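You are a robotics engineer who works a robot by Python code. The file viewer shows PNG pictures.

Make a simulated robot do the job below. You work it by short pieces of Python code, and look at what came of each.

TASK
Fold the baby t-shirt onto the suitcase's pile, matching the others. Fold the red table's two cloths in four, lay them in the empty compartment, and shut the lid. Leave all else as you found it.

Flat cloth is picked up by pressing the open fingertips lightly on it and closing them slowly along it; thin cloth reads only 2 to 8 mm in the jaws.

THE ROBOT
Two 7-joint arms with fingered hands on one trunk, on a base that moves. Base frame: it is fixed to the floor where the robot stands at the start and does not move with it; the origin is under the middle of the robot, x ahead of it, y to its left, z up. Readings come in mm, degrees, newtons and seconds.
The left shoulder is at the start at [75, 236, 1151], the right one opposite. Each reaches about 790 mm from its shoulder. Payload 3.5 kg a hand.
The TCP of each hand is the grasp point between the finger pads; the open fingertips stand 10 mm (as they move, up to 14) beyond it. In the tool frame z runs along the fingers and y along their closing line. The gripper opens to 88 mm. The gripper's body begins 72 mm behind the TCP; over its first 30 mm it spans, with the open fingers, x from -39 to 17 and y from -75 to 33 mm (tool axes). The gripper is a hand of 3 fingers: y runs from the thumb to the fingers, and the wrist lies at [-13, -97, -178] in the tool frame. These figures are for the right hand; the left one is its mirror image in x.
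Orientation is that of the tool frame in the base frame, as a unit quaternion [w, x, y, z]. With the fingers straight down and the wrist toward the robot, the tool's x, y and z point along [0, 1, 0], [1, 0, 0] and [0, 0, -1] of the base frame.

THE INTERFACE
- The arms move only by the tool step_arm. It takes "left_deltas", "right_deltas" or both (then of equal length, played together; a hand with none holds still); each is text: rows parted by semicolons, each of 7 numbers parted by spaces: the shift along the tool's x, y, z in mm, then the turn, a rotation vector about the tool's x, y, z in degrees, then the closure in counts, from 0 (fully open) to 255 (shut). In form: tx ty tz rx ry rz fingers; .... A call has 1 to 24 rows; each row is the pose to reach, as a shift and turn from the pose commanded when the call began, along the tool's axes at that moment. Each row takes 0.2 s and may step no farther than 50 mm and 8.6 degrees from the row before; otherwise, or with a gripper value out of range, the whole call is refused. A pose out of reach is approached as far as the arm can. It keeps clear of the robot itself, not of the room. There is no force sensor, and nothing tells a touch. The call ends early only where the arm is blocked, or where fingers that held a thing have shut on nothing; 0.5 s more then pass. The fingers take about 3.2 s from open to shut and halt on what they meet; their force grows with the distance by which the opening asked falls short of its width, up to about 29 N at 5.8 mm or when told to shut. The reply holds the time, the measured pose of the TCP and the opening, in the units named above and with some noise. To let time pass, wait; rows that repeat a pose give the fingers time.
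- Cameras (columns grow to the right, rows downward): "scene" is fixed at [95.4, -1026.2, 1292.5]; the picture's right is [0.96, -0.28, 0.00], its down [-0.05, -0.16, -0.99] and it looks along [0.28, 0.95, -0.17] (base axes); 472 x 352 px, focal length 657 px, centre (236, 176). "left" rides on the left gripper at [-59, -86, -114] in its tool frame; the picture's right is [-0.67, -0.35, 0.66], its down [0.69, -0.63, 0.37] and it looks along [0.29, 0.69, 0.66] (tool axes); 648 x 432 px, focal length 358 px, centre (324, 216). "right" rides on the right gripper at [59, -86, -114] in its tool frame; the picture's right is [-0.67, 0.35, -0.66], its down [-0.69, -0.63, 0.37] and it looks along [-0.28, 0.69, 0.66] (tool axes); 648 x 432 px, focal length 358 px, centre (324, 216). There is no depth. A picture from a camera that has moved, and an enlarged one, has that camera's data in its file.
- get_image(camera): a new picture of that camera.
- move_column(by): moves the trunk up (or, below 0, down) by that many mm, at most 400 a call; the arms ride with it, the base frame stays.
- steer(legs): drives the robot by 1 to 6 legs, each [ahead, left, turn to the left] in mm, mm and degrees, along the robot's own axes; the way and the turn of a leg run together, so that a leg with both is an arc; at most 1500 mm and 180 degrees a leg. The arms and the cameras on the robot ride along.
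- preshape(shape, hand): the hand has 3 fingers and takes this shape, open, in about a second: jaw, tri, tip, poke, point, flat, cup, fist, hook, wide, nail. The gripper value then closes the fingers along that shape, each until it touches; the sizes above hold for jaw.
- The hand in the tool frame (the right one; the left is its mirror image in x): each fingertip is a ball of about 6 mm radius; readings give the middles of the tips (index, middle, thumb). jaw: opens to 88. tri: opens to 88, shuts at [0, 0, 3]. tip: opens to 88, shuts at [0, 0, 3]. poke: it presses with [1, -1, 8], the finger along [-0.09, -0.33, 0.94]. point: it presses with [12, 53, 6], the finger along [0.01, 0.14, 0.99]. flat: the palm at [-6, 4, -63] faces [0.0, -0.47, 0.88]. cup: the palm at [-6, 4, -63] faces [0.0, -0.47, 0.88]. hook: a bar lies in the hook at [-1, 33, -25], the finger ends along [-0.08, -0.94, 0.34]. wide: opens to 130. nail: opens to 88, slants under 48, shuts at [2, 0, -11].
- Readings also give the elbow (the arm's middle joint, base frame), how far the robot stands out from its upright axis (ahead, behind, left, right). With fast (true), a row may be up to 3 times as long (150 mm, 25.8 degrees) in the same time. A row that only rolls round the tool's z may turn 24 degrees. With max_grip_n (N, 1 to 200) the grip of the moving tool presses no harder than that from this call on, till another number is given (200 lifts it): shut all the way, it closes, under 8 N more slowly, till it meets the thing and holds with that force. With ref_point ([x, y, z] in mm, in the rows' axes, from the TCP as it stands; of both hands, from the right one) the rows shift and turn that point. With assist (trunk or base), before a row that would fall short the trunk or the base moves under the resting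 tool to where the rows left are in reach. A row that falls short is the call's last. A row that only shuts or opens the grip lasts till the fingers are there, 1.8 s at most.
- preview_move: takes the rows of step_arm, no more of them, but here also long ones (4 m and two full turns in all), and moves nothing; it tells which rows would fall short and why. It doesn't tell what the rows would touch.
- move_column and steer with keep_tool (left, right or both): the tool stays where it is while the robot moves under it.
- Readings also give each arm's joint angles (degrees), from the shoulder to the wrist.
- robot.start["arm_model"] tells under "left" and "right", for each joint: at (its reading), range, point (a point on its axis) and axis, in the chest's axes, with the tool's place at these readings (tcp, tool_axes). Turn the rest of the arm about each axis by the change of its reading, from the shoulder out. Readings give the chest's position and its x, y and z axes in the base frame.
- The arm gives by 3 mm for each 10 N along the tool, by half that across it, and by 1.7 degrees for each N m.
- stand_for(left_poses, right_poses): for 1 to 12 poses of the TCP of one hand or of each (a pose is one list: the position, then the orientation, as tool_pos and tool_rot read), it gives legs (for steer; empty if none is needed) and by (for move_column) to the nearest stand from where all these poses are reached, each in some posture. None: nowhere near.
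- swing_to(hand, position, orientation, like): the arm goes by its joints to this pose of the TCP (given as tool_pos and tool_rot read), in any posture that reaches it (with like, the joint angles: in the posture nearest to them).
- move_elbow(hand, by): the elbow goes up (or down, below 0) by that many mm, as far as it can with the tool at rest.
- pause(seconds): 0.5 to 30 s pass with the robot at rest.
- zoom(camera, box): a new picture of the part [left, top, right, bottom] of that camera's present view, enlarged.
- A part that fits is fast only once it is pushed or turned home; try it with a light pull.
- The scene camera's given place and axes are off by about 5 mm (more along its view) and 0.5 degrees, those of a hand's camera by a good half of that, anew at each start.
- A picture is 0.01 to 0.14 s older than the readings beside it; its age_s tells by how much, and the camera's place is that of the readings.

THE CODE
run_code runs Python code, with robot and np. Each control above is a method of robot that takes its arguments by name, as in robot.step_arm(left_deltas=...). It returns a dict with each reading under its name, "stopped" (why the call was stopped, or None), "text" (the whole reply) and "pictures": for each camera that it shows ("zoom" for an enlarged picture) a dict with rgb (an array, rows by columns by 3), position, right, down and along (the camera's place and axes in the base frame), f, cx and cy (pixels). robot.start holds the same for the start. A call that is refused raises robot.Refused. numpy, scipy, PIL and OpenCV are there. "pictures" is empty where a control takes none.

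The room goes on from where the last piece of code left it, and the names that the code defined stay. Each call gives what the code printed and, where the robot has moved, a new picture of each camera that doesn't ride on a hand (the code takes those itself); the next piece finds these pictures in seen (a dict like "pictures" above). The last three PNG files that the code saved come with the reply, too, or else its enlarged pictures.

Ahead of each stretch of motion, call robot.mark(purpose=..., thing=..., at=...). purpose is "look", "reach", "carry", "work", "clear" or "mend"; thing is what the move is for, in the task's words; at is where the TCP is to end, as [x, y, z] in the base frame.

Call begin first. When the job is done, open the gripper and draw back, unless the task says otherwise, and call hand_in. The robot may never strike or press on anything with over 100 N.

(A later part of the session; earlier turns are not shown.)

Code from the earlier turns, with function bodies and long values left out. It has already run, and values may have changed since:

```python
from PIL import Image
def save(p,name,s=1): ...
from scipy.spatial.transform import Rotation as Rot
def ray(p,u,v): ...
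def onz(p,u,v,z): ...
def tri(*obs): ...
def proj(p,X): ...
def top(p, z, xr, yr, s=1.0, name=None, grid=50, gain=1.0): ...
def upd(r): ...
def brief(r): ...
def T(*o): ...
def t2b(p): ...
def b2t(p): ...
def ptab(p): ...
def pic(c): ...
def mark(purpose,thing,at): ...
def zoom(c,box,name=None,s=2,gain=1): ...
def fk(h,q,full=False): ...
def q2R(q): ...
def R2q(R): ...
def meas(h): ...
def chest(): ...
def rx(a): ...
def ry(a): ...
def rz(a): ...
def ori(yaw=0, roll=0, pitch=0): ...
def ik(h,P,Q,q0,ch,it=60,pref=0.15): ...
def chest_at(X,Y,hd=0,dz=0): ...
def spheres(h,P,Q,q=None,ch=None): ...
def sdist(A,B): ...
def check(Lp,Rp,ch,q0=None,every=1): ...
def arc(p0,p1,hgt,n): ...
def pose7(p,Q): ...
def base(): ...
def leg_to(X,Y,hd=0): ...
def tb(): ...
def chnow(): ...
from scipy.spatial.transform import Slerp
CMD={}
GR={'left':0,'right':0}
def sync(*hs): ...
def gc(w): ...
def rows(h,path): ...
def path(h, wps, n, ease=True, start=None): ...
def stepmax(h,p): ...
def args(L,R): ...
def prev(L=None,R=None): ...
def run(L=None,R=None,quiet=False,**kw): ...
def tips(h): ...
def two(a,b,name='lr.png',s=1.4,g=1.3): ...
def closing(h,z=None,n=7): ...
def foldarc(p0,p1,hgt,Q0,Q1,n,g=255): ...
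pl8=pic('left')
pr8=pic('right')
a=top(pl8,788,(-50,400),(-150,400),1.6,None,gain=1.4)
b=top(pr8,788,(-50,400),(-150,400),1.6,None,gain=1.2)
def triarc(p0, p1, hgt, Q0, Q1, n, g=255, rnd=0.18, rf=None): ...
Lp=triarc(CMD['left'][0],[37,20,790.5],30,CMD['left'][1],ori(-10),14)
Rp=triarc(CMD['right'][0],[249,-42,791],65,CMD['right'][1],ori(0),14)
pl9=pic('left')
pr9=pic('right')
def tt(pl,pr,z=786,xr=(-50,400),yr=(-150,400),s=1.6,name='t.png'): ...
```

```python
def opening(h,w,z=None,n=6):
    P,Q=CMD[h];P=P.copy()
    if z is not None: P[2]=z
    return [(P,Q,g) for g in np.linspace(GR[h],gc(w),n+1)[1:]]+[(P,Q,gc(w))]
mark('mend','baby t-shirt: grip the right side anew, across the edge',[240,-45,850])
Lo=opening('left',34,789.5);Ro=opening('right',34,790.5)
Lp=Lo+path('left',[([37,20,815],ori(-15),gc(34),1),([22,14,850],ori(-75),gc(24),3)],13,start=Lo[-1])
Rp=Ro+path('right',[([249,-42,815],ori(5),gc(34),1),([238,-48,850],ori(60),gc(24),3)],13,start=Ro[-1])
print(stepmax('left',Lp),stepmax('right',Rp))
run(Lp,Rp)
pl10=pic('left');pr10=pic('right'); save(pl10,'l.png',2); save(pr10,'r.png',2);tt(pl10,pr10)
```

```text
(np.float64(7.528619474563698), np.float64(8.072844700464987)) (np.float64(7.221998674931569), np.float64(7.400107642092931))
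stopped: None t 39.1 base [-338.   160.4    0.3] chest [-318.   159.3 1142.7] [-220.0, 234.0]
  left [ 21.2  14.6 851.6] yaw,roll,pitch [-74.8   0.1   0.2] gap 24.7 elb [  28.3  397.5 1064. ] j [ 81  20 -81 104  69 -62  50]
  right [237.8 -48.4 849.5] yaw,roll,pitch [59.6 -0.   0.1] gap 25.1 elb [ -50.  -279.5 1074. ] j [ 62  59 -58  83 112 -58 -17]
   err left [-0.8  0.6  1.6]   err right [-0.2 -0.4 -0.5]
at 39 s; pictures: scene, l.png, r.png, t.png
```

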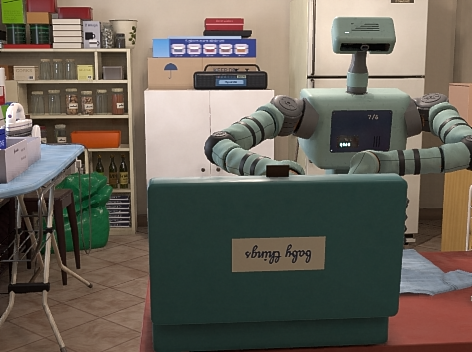

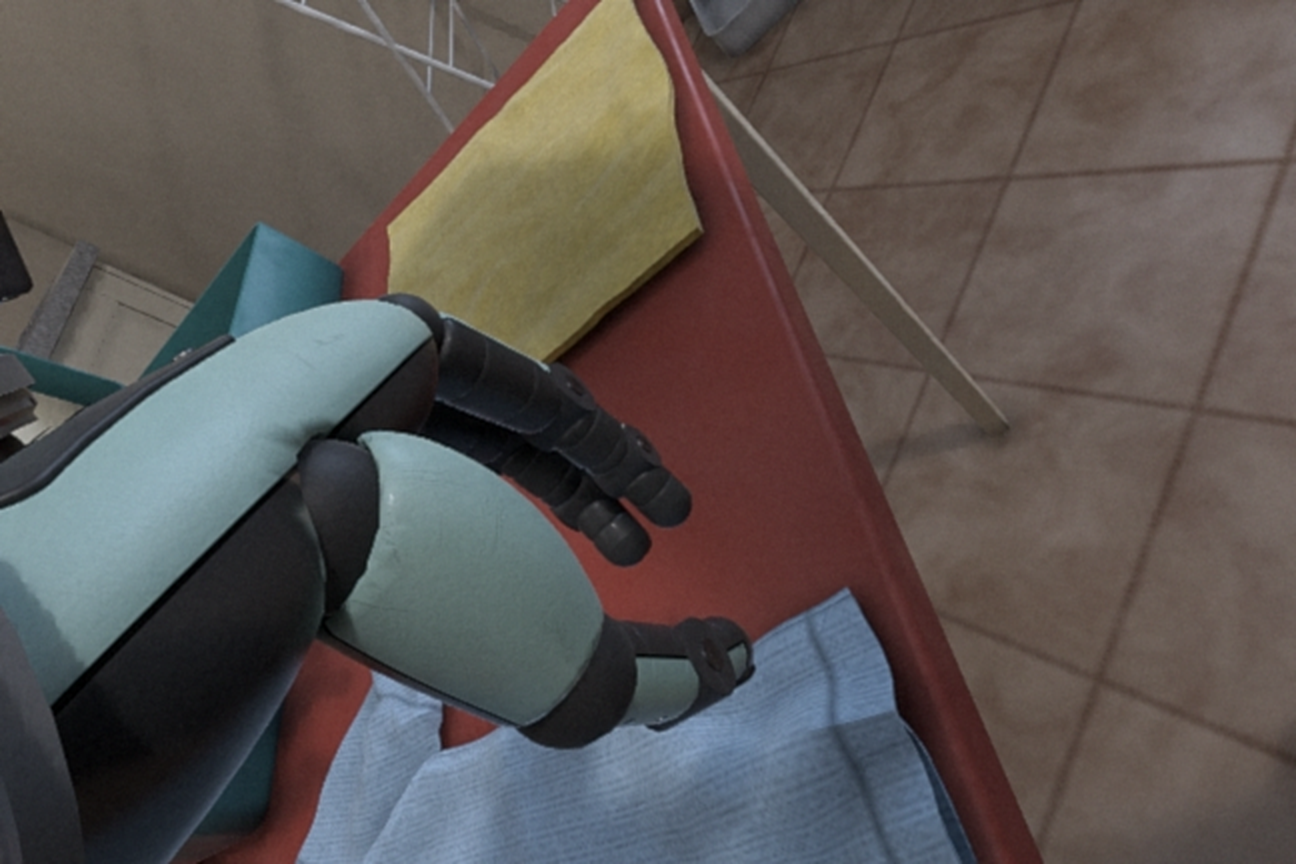

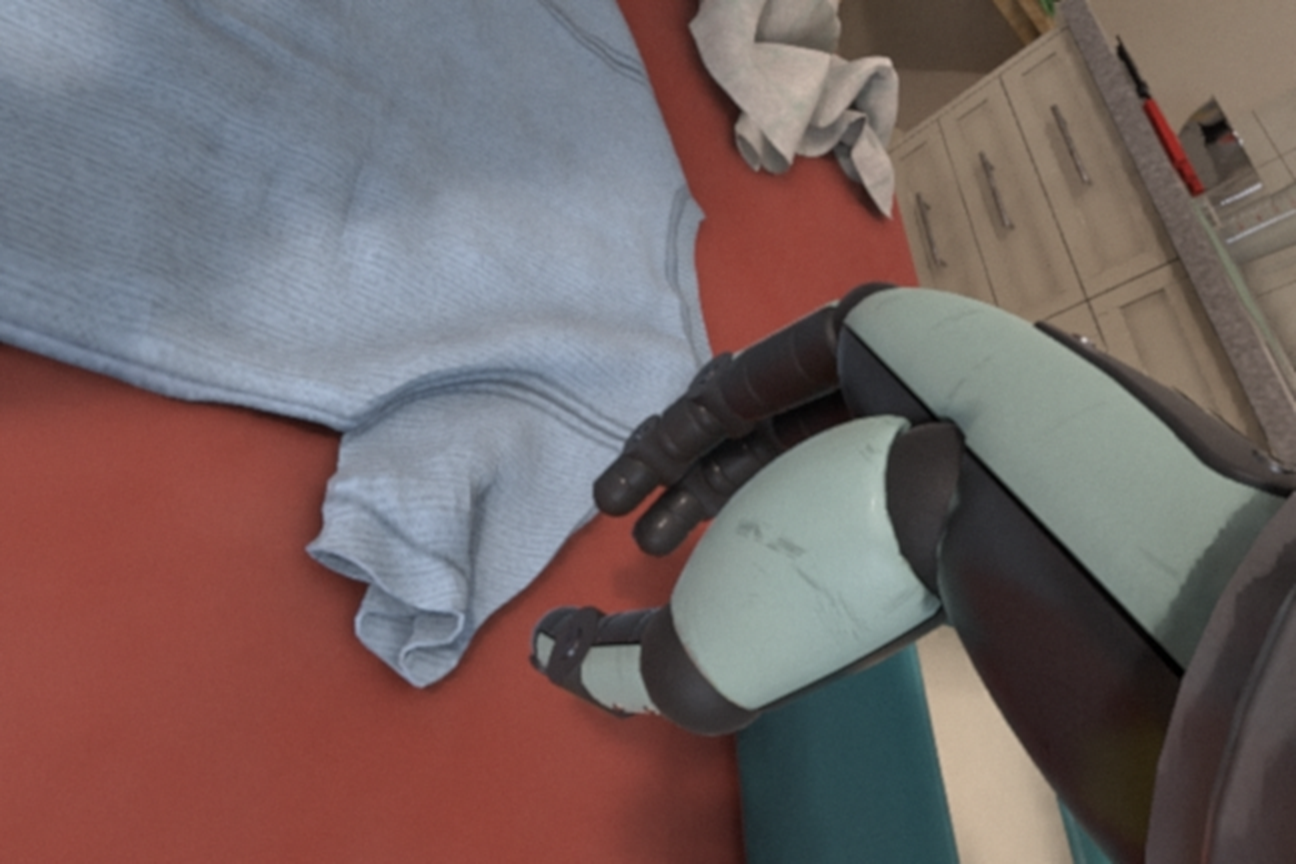

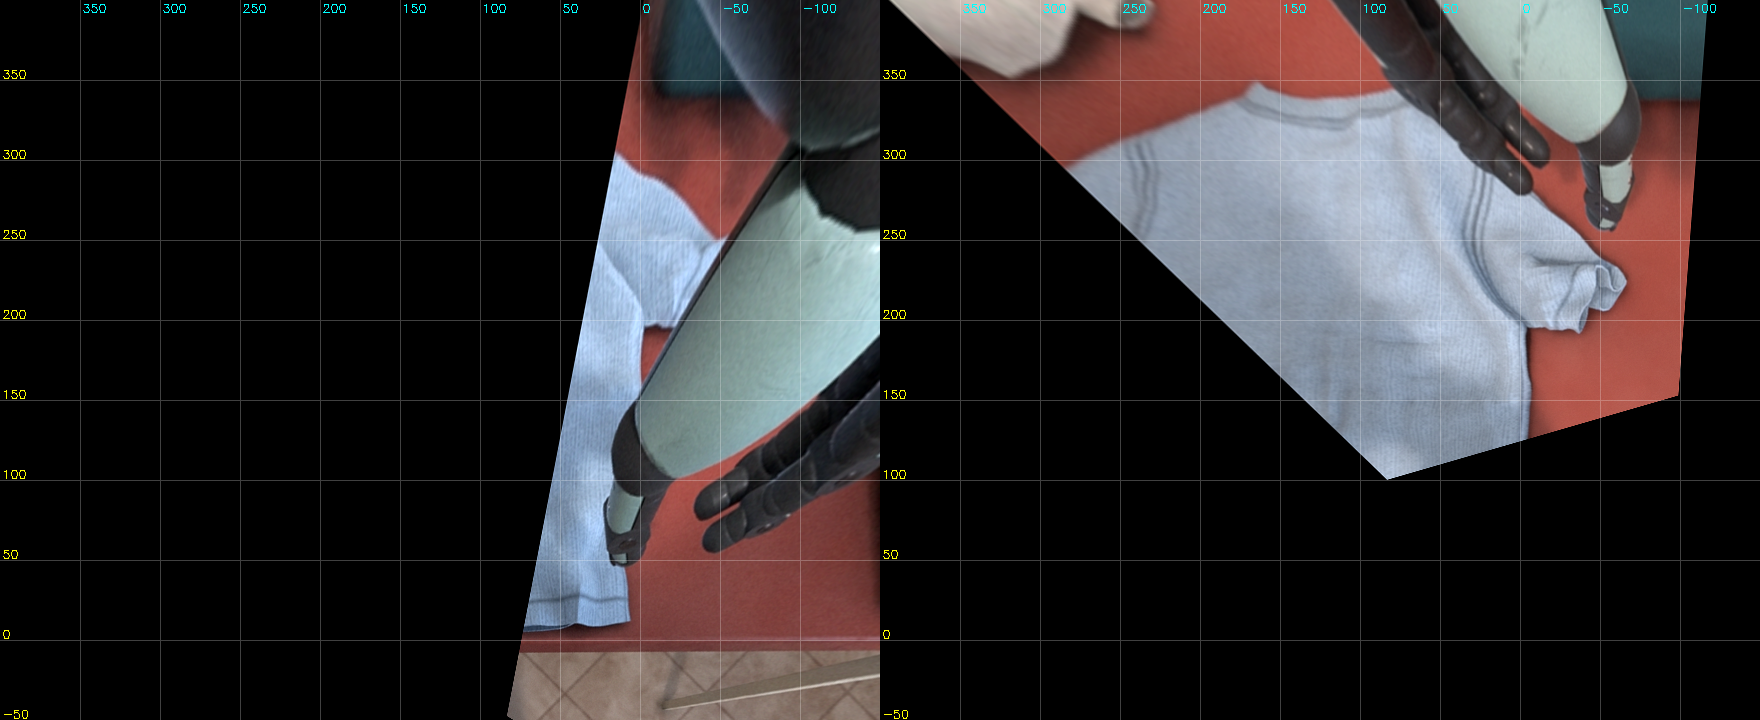

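```python
mark('reach','baby t-shirt: right sleeve and hem corner',[233,-46,789.5])
Lp=path('left',[([25,20.5,802],ori(-88),gc(20)),([25,20.5,788],None,None,0.6)],7)
Rp=path('right',[([233,-45,808],ori(60),gc(26)),([233,-45,789.5],None,None,0.6)],7)
run(Lp,Rp)
print(tips('left'),tips('right'))
zl=zoom('left',[270,190,510,350],'l0.png',gain=1.4)
mark('work','baby t-shirt: pinch the right side',[233,-45,789.5])
run(closing('left',n=4),closing('right',n=5))
print(tips('left'),tips('right'))
zl=zoom('left',[270,190,510,350],'l.png',gain=1.4);zr=zoom('right',[140,190,380,350],'r.png')
```

```text
stopped: None t 41.0 base [-338.   160.4    0.3] chest [-319.3  159.7 1143.3] [-220.0, 234.0]
  left [ 23.7  21.  791.2] yaw,roll,pitch [-88.   -0.1  -0.1] gap 21.7 elb [  19.1  397.8 1038. ] j [ 77  19 -85  94  76 -49  20]
  right [232.6 -44.8 791.1] yaw,roll,pitch [59.6  0.   0.3] gap 26.6 elb [ -52.1 -268.7 1045. ] j [ 58  55 -60  79 109 -51 -23]
   err left [-1.3  0.5  3.2]   err right [-0.4  0.2  1.6]
[[ 19.1   4.5 788.5]
 [ 33.4   4.8 787.4]
 [ 23.3  37.  790.2]] [[237.7 -26.2 787.9]
 [249.1 -34.5 788.1]
 [222.8 -61.7 789. ]]
stopped: None t 43.6 base [-338.   160.4    0.3] chest [-318.8  159.5 1143.1] [-220.0, 234.0]
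  left [ 23.7  21.1 790.3] yaw,roll,pitch [-88.   -0.2  -0.1] gap 3.4 elb [  18.   398.6 1037. ] j [ 77  19 -85  94  76 -49  20]
  right [233.  -45.  790.9] yaw,roll,pitch [59.6  0.   0.3] gap 4.6 elb [ -52.1 -268.7 1045. ] j [ 58  55 -60  79 109 -51 -23]
   err left [-1.3  0.6  2.3]   err right [ 0.  -0.   1.4]
[[ 18.1  15.8 788.1]
 [ 32.6  16.2 789.6]
 [ 24.   22.7 791.1]] [[233.  -33.  788.1]
 [242.3 -47.7 791. ]
 [232.7 -42.6 792.9]]
at 44 s; pictures: scene, l0.png, l.png, r.png
```

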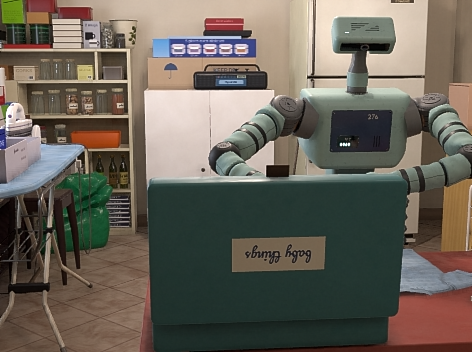

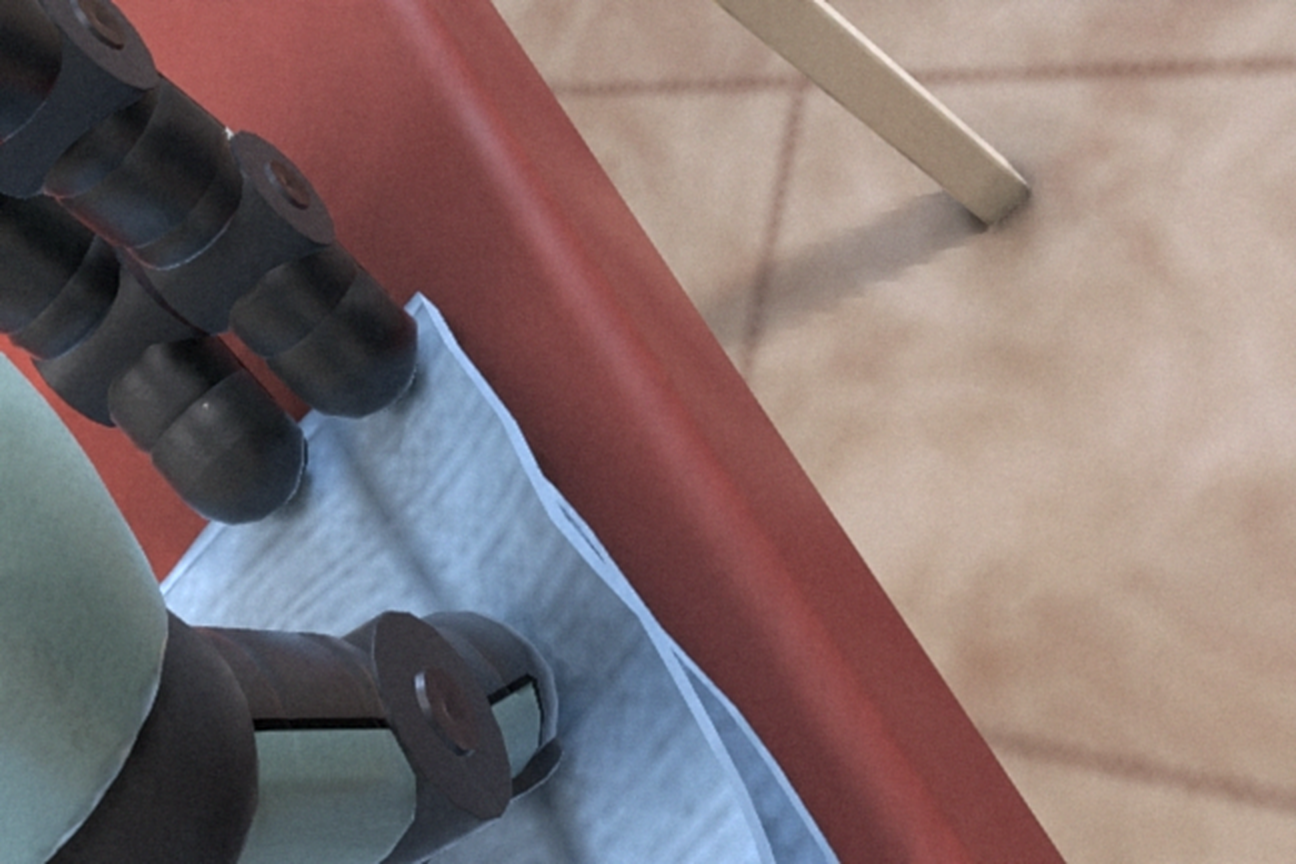

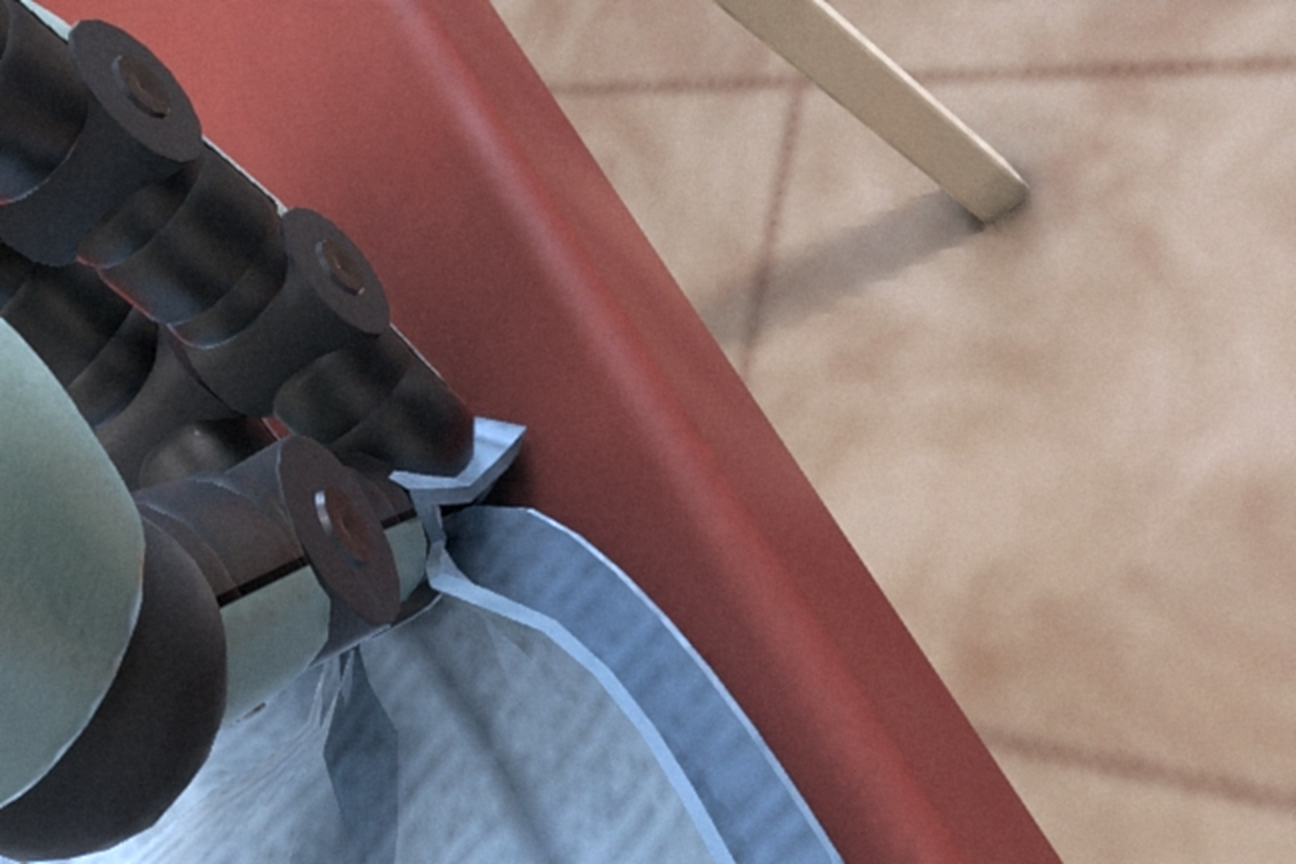

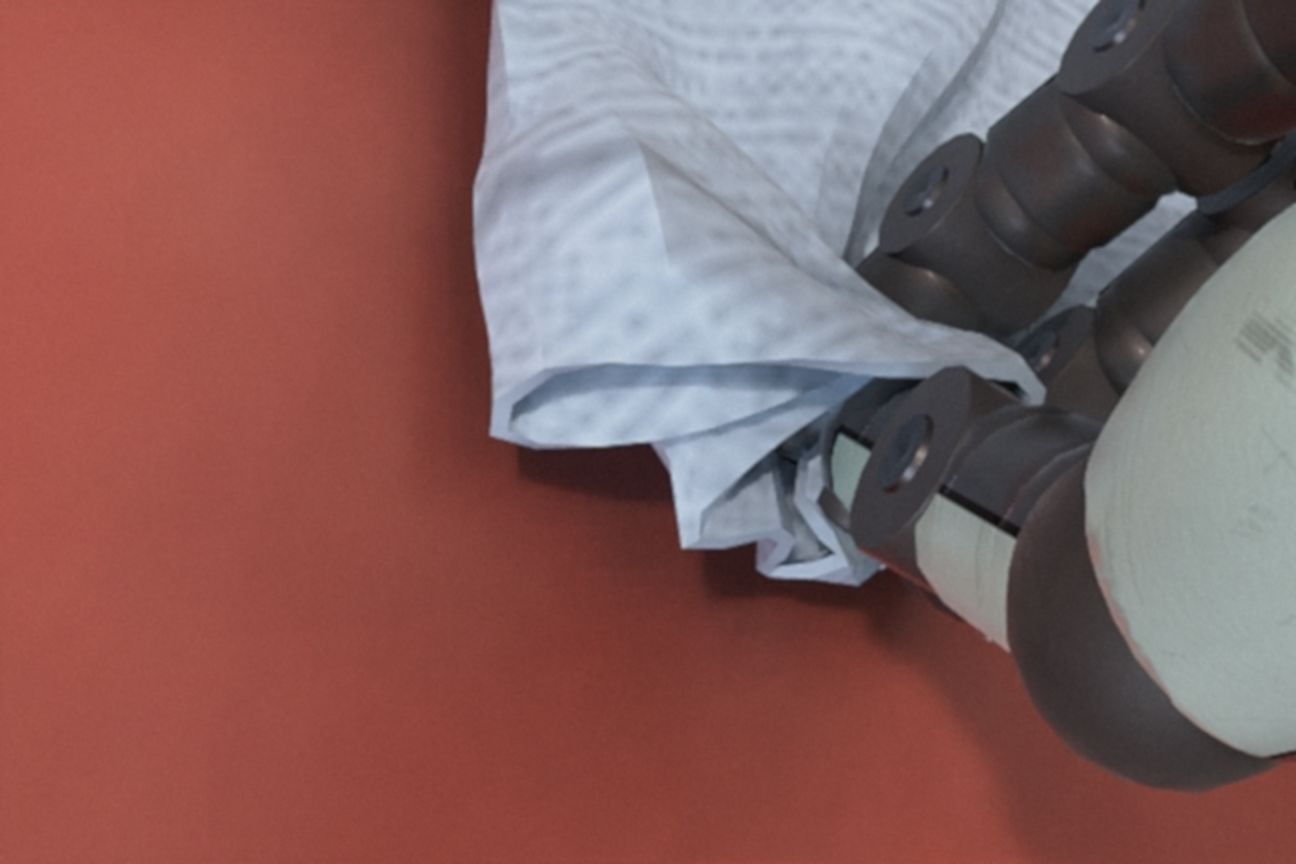

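```python
FL=triarc([25,20.5,790],[25,98,802],28,ori(-88),rx(-35)@ori(-88),16)
FR=triarc([233,-45,791],[266,145,806],82,ori(60),rx(-50)@ori(60),16)
print(stepmax('left',FL),stepmax('right',FR));prev(FL,FR)
mark('work','baby t-shirt: fold the right side in',[266,145,806])
run(FL[:9],FR[:9])
pl11=pic('left');pr11=pic('right'); save(pl11,'l.png',2); save(pr11,'r.png',2);tt(pl11,pr11)
```

```text
(np.float64(7.496450896739454), np.float64(2.6168032223487927)) (np.float64(19.219558177469974), np.float64(3.7382903176411224))
right hand would fall short: row 16 (row 16: the arm is stretched; short by 4.0 mm and 1.0 degrees; the last pose is in reach with the trunk moved by -100.0 mm; with assist the robot looks for a place from which the rows are in reach)
left fingertips at the last pose, as now bent (base frame): [[897.0, 556.0, 805.0], [895.0, 541.0, 805.0], [902.0, 548.0, 803.0]]
right fingertips at the last pose, as now bent (base frame): [[906.0, 301.0, 794.0], [897.0, 294.0, 808.0], [903.0, 301.0, 805.0]]
stopped: None t 46.7 base [-338.   160.5    0.3] chest [-317.9  160.5 1143.1] [-220.0, 234.0]
  left [ 23.4  65.3 824.4] yaw,roll,pitch [-87.5  -0.9  20.2] gap 1.5 elb [ -10.4  498.  1015. ] j [ 65  35 -79 108  70 -28   6]
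  right [252.6  64.  875.6] yaw,roll,pitch [ 56.4 -15.7 -24.7] gap 0.8 elb [  31.7 -148.7 1123. ] j [ 87  37 -78  76  96 -81  19]
   err left [-1.6  0.3  1.3]   err right [ 0.6 -0.2 -0.7]
at 47 s; pictures: scene, l.png, r.png, t.png
```

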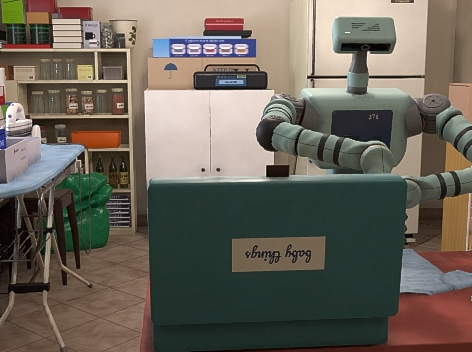

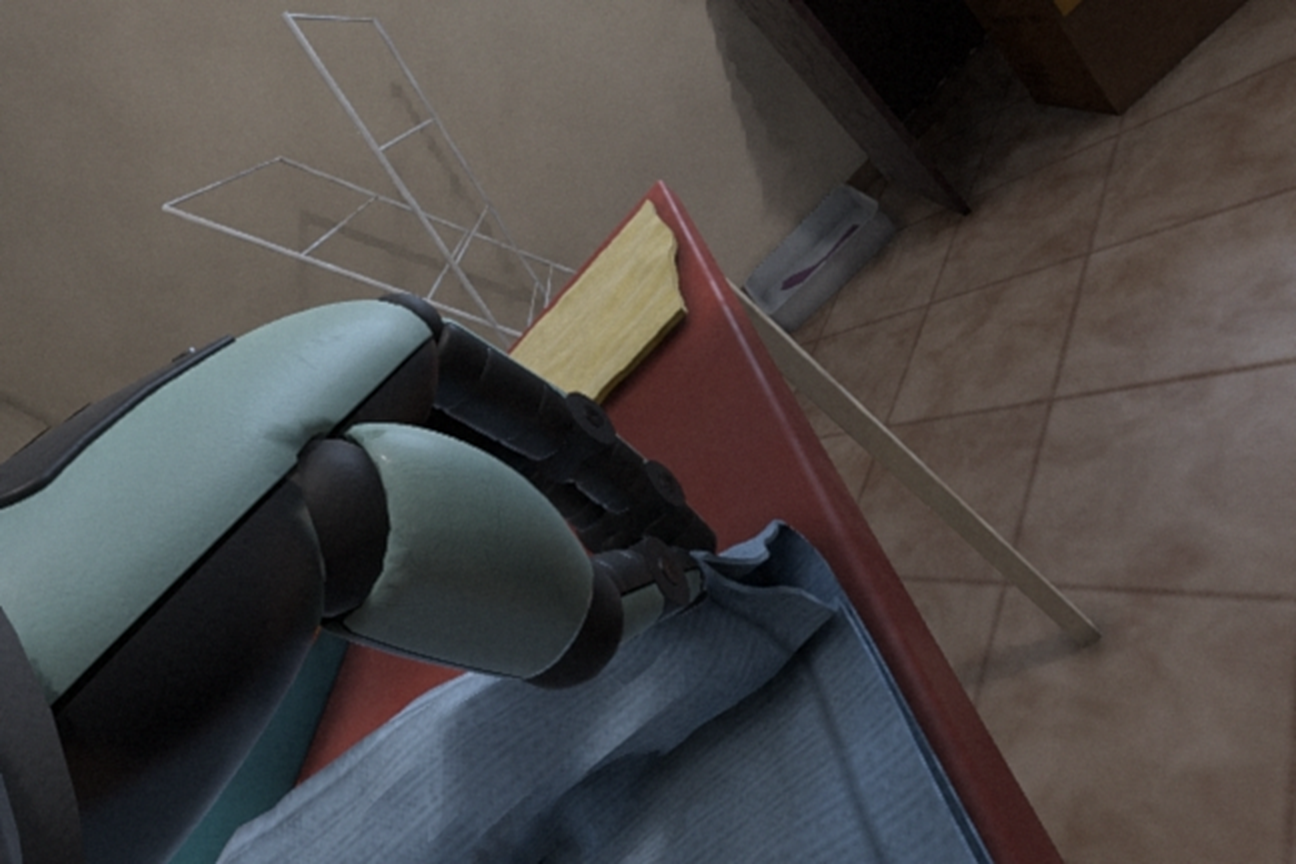

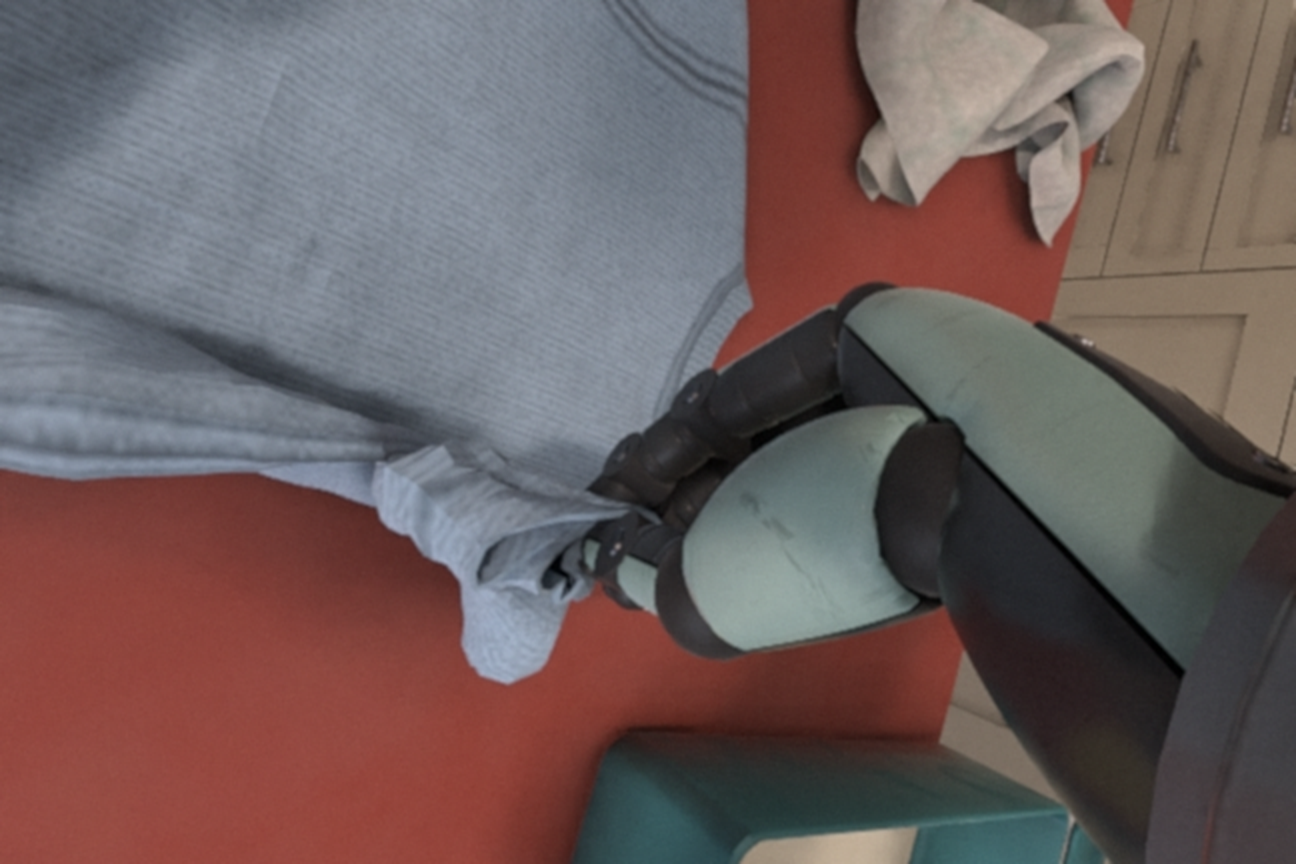

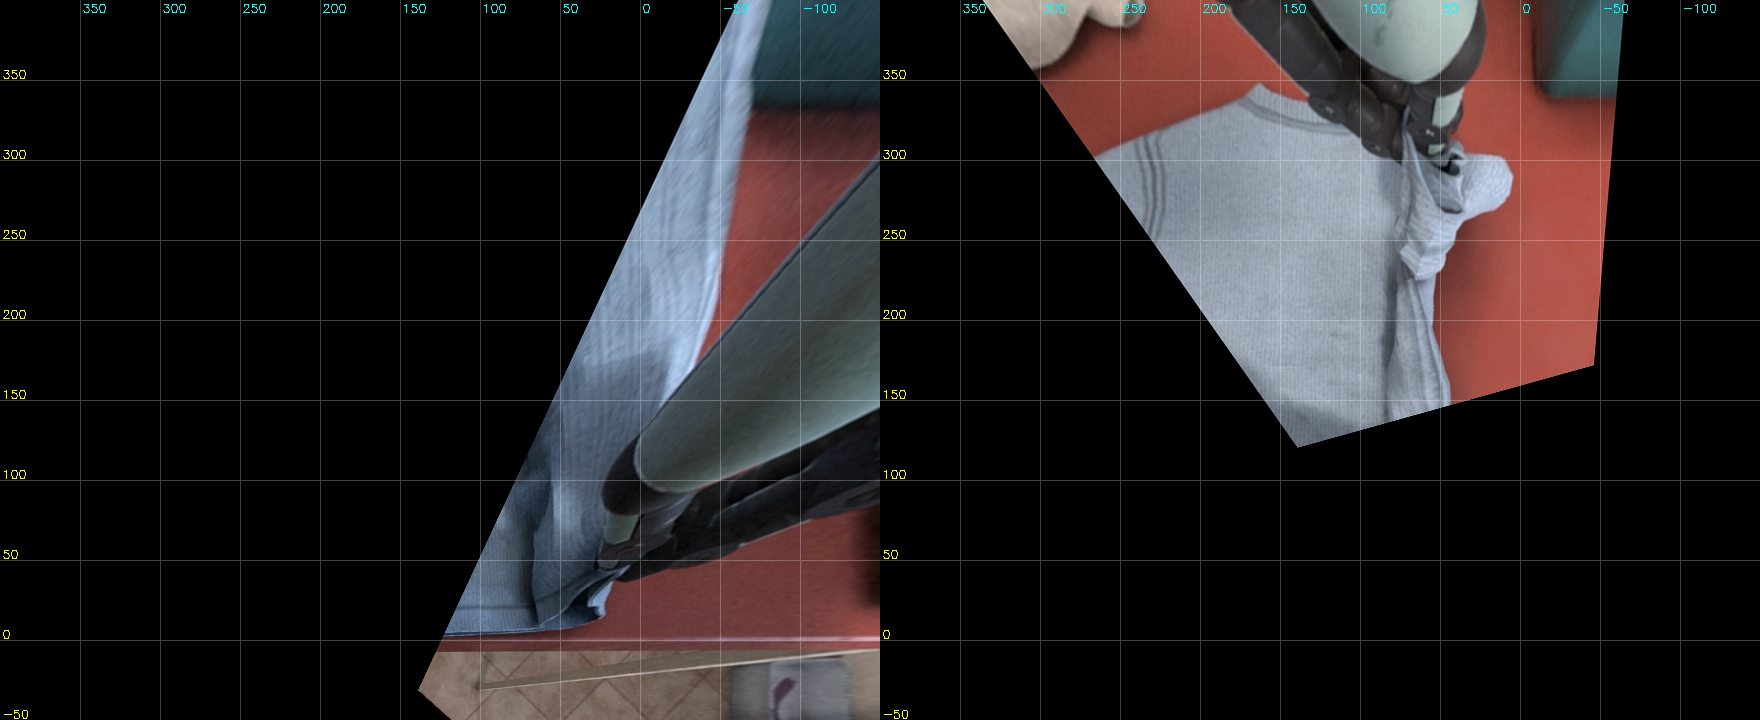

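```python
Lp=path('left',[([25,100,820],rx(-28)@ori(-88)),([25,130,805],rx(-33)@ori(-88))],8)
Rp=path('right',[([258,108,850],rx(-36)@ori(60)),([262,150,810],rx(-40)@ori(58))],8)
prev(Lp,Rp)
run(Lp,Rp)
pl12=pic('left');pr12=pic('right'); save(pl12,'l.png',2); save(pr12,'r.png',2);tt(pl12,pr12,788)
```

```text
every row is in reach
left fingertips at the last pose, as now bent (base frame): [[928.0, 550.0, 807.0], [926.0, 538.0, 807.0], [933.0, 543.0, 806.0]]
right fingertips at the last pose, as now bent (base frame): [[913.0, 303.0, 798.0], [902.0, 300.0, 812.0], [909.0, 305.0, 808.0]]
stopped: None t 49.4 base [-338.   160.4    0.3] chest [-318.   161.6 1142.9] [-220.0, 234.0]
  left [ 23.5 130.  806.5] yaw,roll,pitch [-87.4  -1.6  32.9] gap 1.5 elb [-76.2 564.8 978. ] j [ 48  45 -71 108 115 -21 -56]
  right [262.5 150.8 808.8] yaw,roll,pitch [ 50.8 -24.2 -33.1] gap 0.8 elb [  25.9   -2.1 1082. ] j [ 88   8 -83  42  91 -82  17]
   err left [-1.5 -0.   1.5]   err right [ 0.5  0.8 -1.2]
at 50 s; pictures: scene, l.png, r.png, t.png
```

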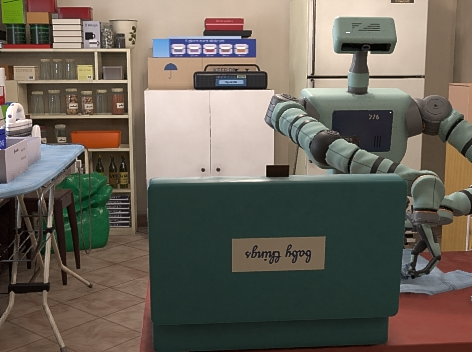

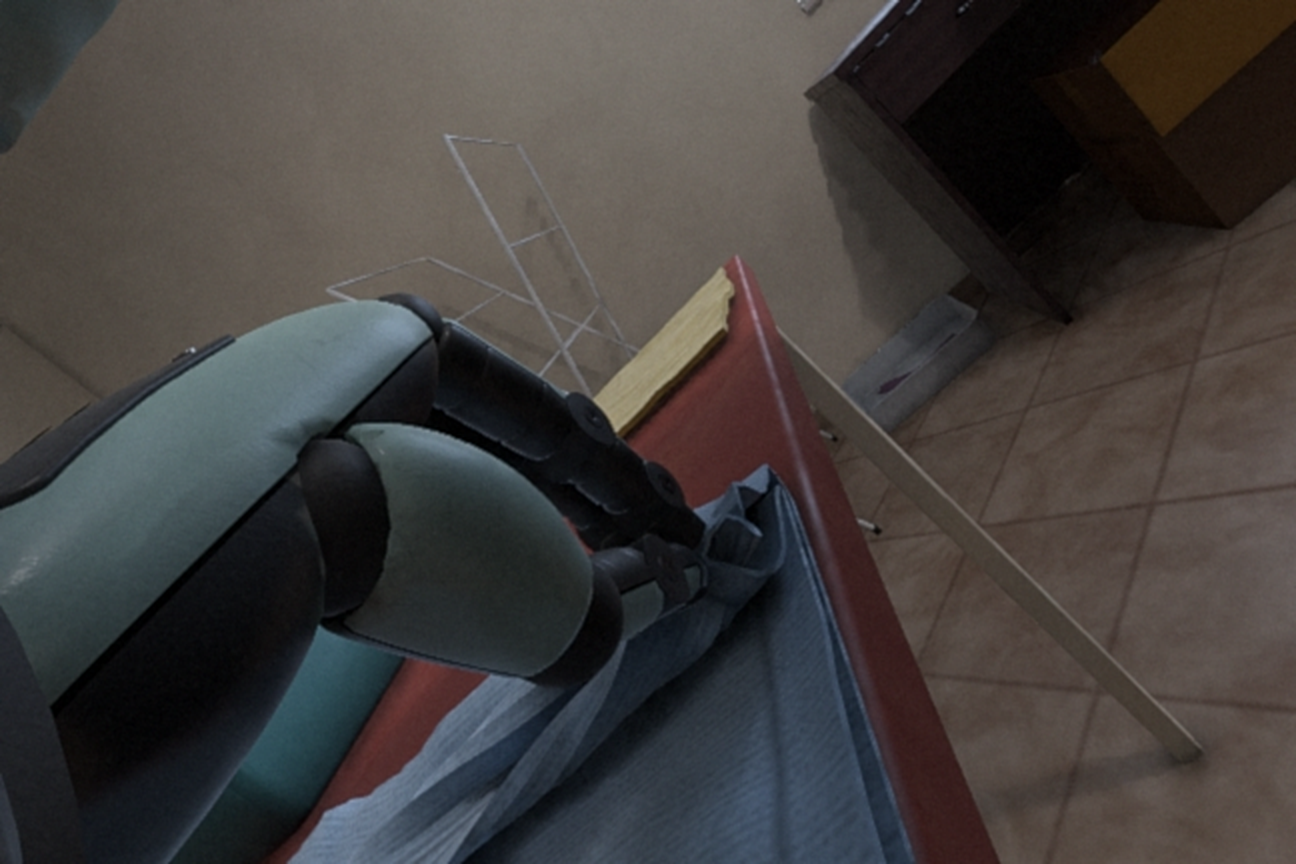

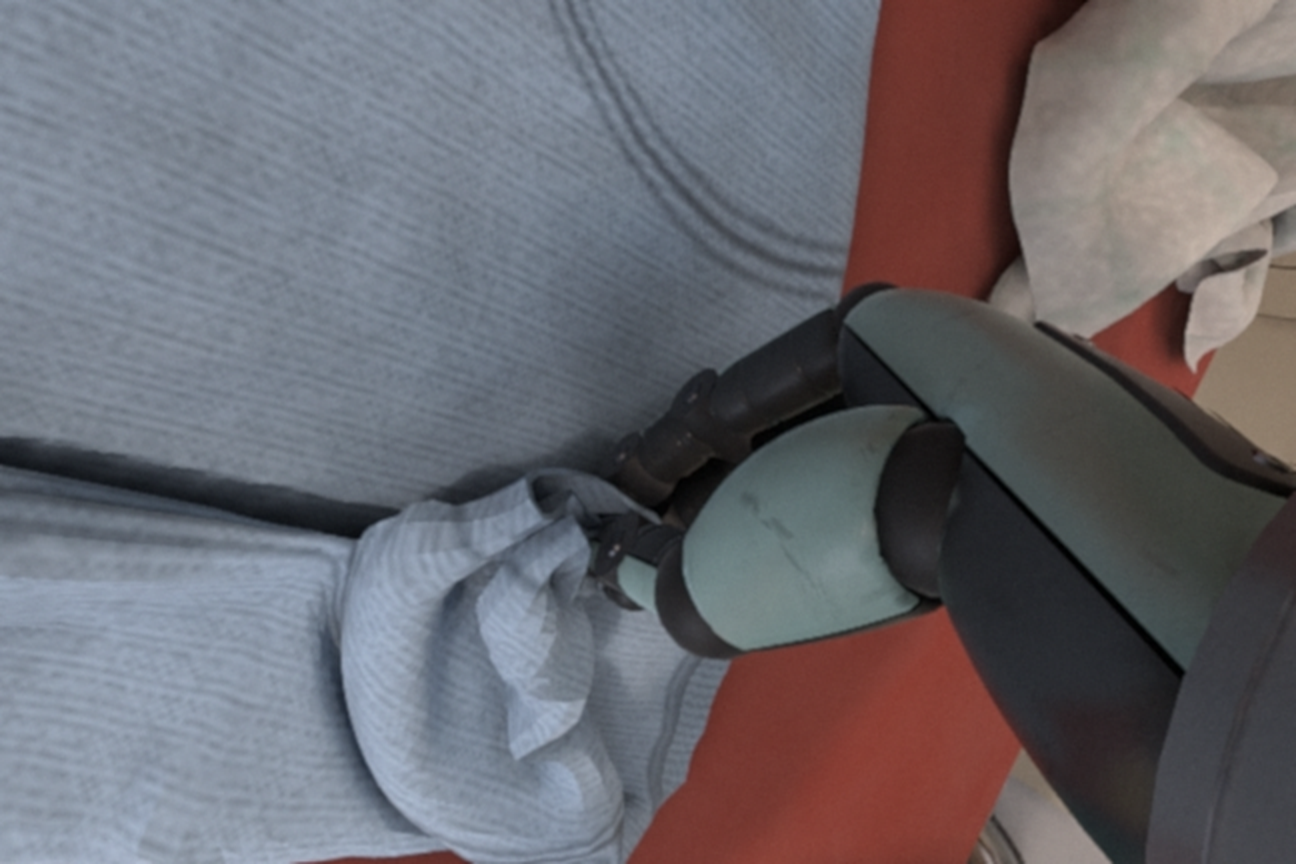

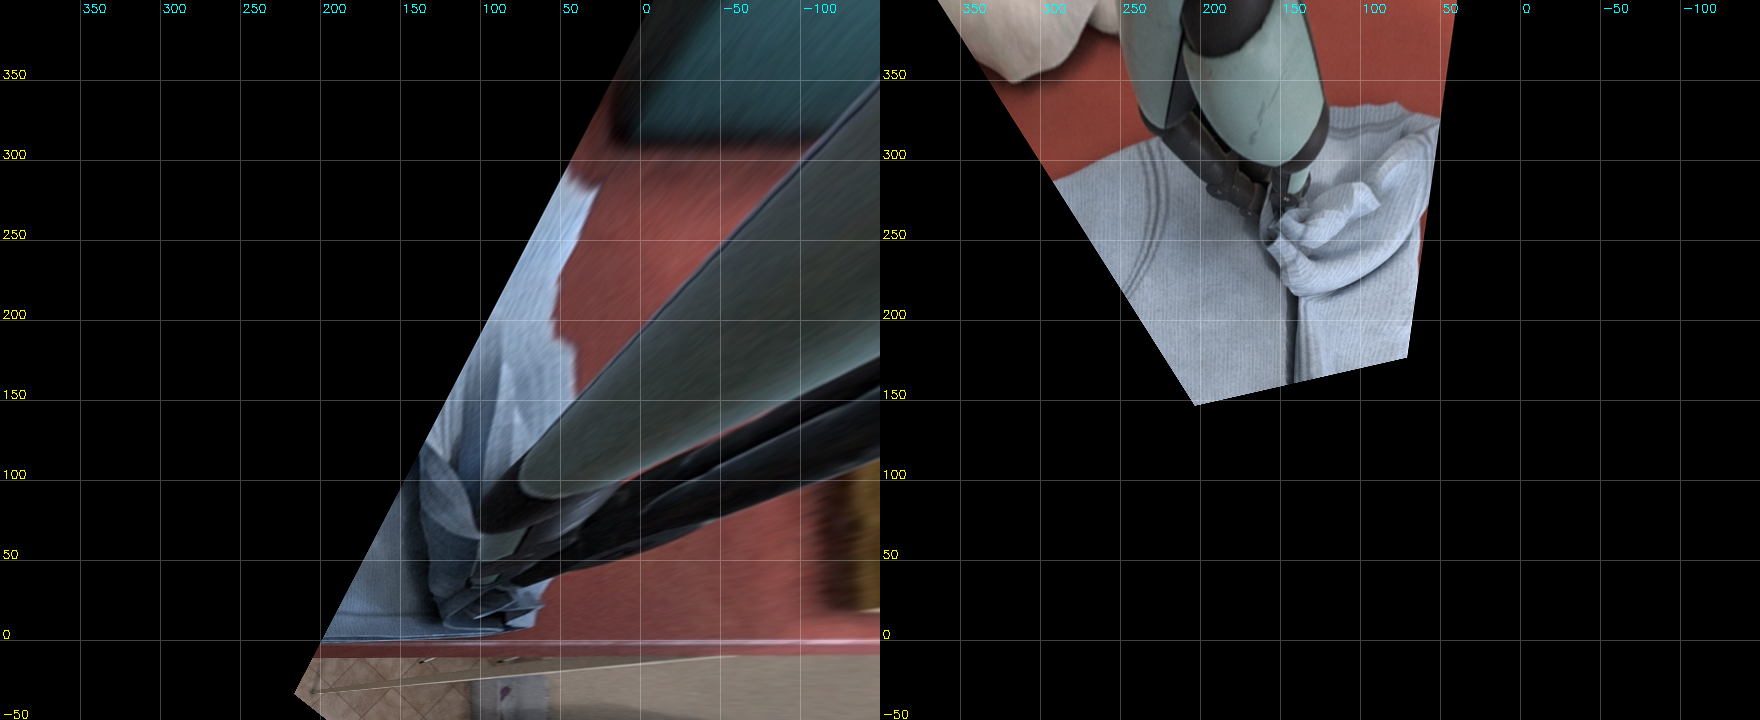

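```python
zr=zoom('right',[130,210,370,432],'r.png')
zl=zoom('left',[300,210,450,330],'l.png',gain=1.8)
zs=zoom('scene',[392,240,472,300],'s.png')
```

```text
at 50 s; pictures: r.png, l.png, s.png
```

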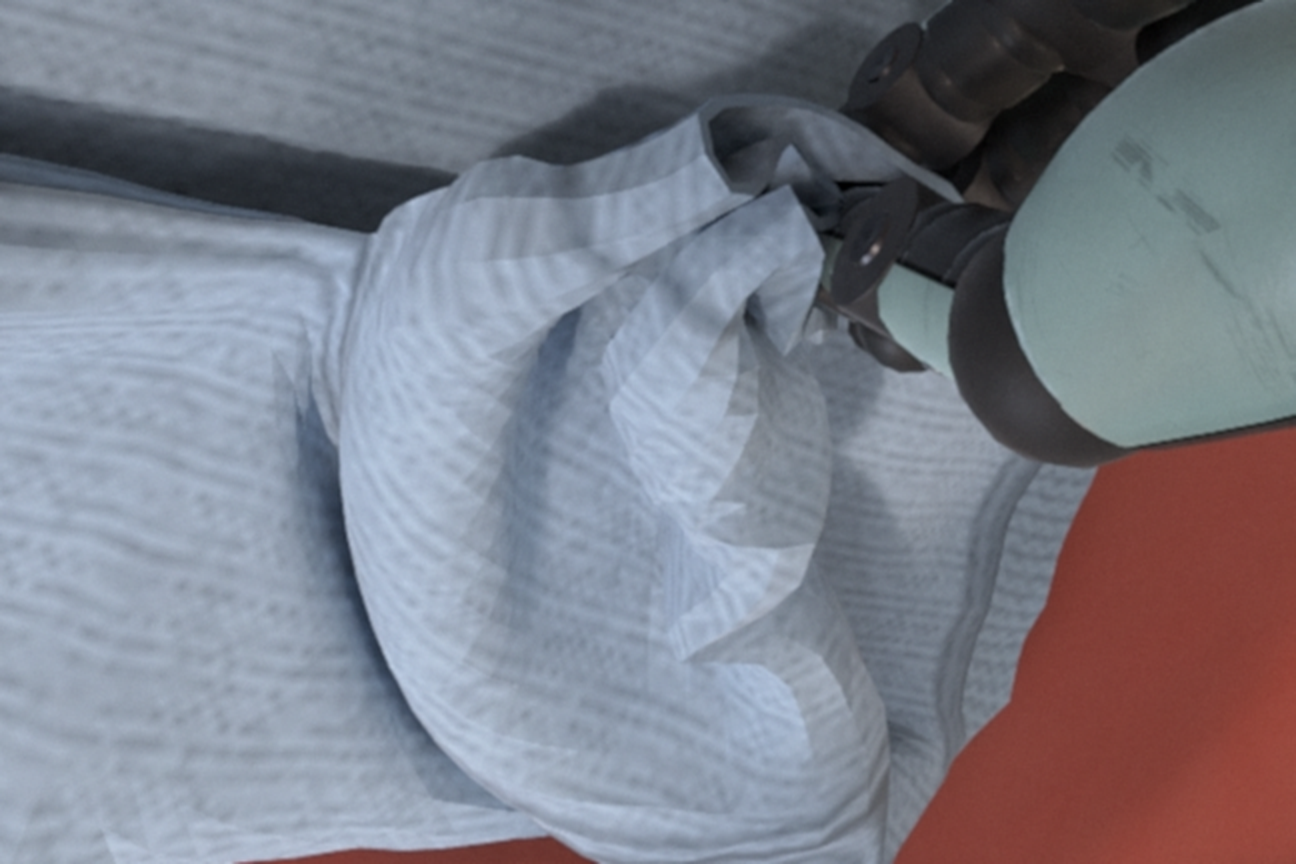

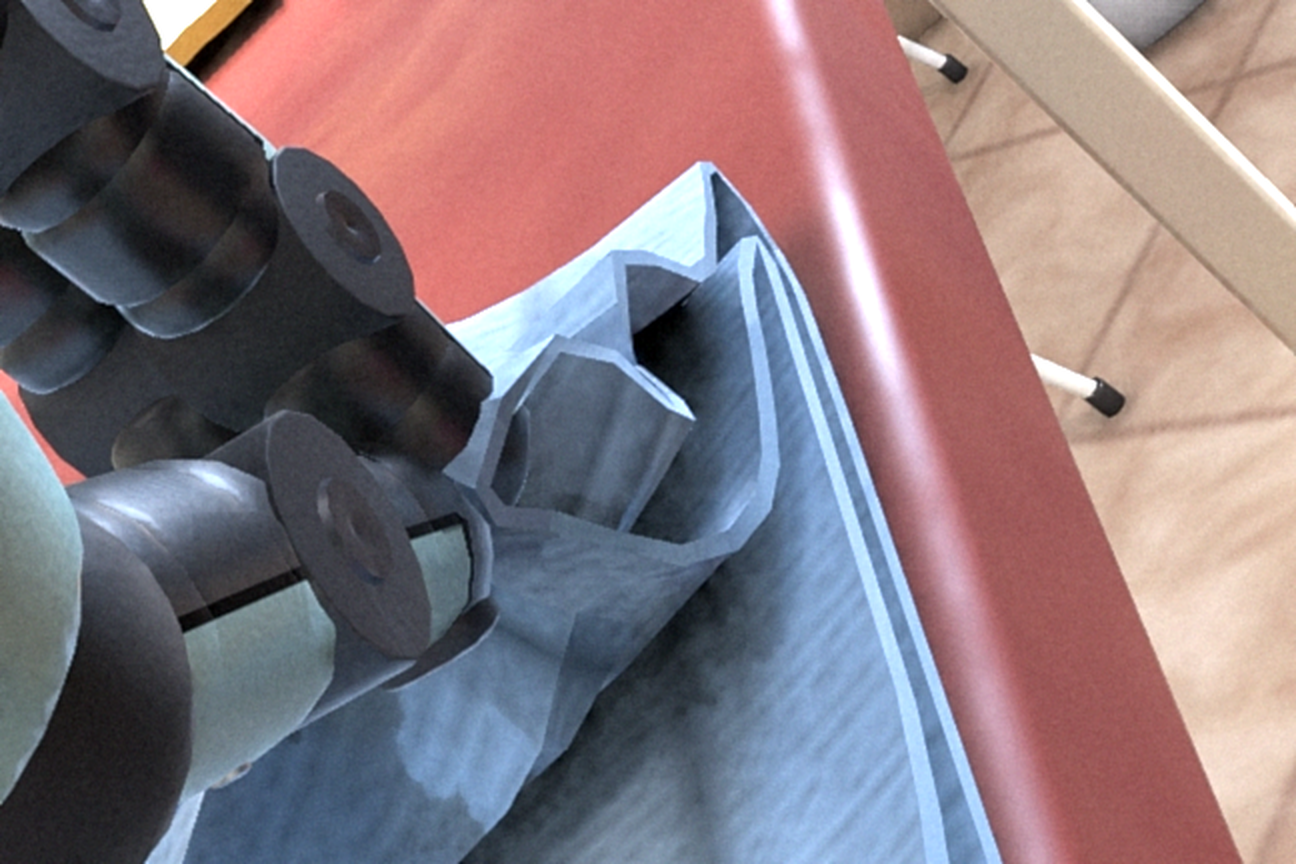

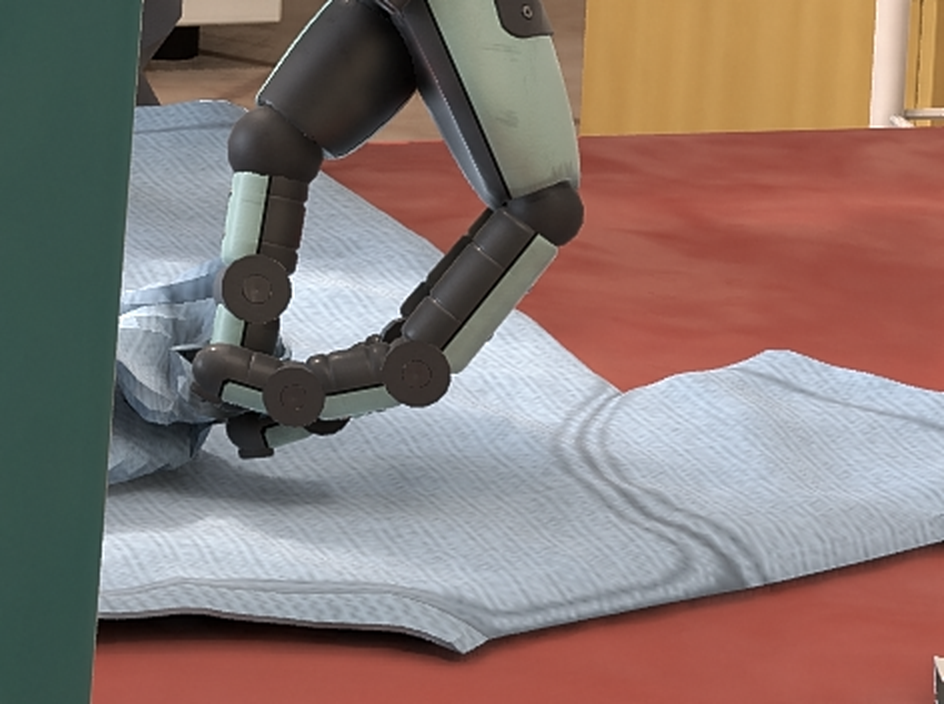

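```python
Lp=path('left',[([25,134,802],)],5)
Rp=path('right',[([248,168,808],),([236,175,802],)],5)
run(Lp,Rp,quiet=True)
pa=pic('right');save(pa,'r0.png',2)
mark('clear','baby t-shirt: right side',[230,190,900])
Lo=opening('left',24,None,4);Ro=opening('right',26,None,4)
Lp=Lo+path('left',[([25,146,825],None,gc(24),1),([40,215,900],ori(-55),gc(24),3)],11,start=Lo[-1])
Rp=Ro+path('right',[([236,184,830],None,gc(26),1),([160,90,925],ori(35),gc(24),3)],11,start=Ro[-1])
print(stepmax('left',Lp),stepmax('right',Rp));prev(Lp,Rp)
run(Lp,Rp)
pl13=pic('left');pr13=pic('right'); save(pr13,'r.png',2);tt(pl13,pr13,788)
```

```text
(np.float64(15.848020536046524), np.float64(7.3641608616876235)) (np.float64(26.02429433048411), np.float64(7.294769455944726))
every row is in reach
left fingertips at the last pose, as now bent (base frame): [[1006.0, 516.0, 898.0], [1009.0, 504.0, 899.0], [1012.0, 512.0, 902.0]]
right fingertips at the last pose, as now bent (base frame): [[878.0, 409.0, 920.0], [861.0, 414.0, 925.0], [870.0, 416.0, 926.0]]
stopped: None t 58.0 base [-338.   160.4    0.3] chest [-318.7  160.8 1143.9] [-220.0, 234.0]
  left [ 38.6 214.6 901.3] yaw,roll,pitch [-54.9  -0.1  -0.1] gap 23.2 elb [ -37.6  586.5 1081. ] j [ 67  56 -66 135  72 -73  61]
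  right [160.9  90.1 924.5] yaw,roll,pitch [34.9 -0.3 -0.1] gap 27.4 elb [ -10.  -244.3 1138. ] j [ 81  56 -74 116  75 -68  70]
   err left [-1.4 -0.4  1.3]   err right [ 0.9  0.1 -0.5]
at 58 s; pictures: scene, r0.png, r.png, t.png
```

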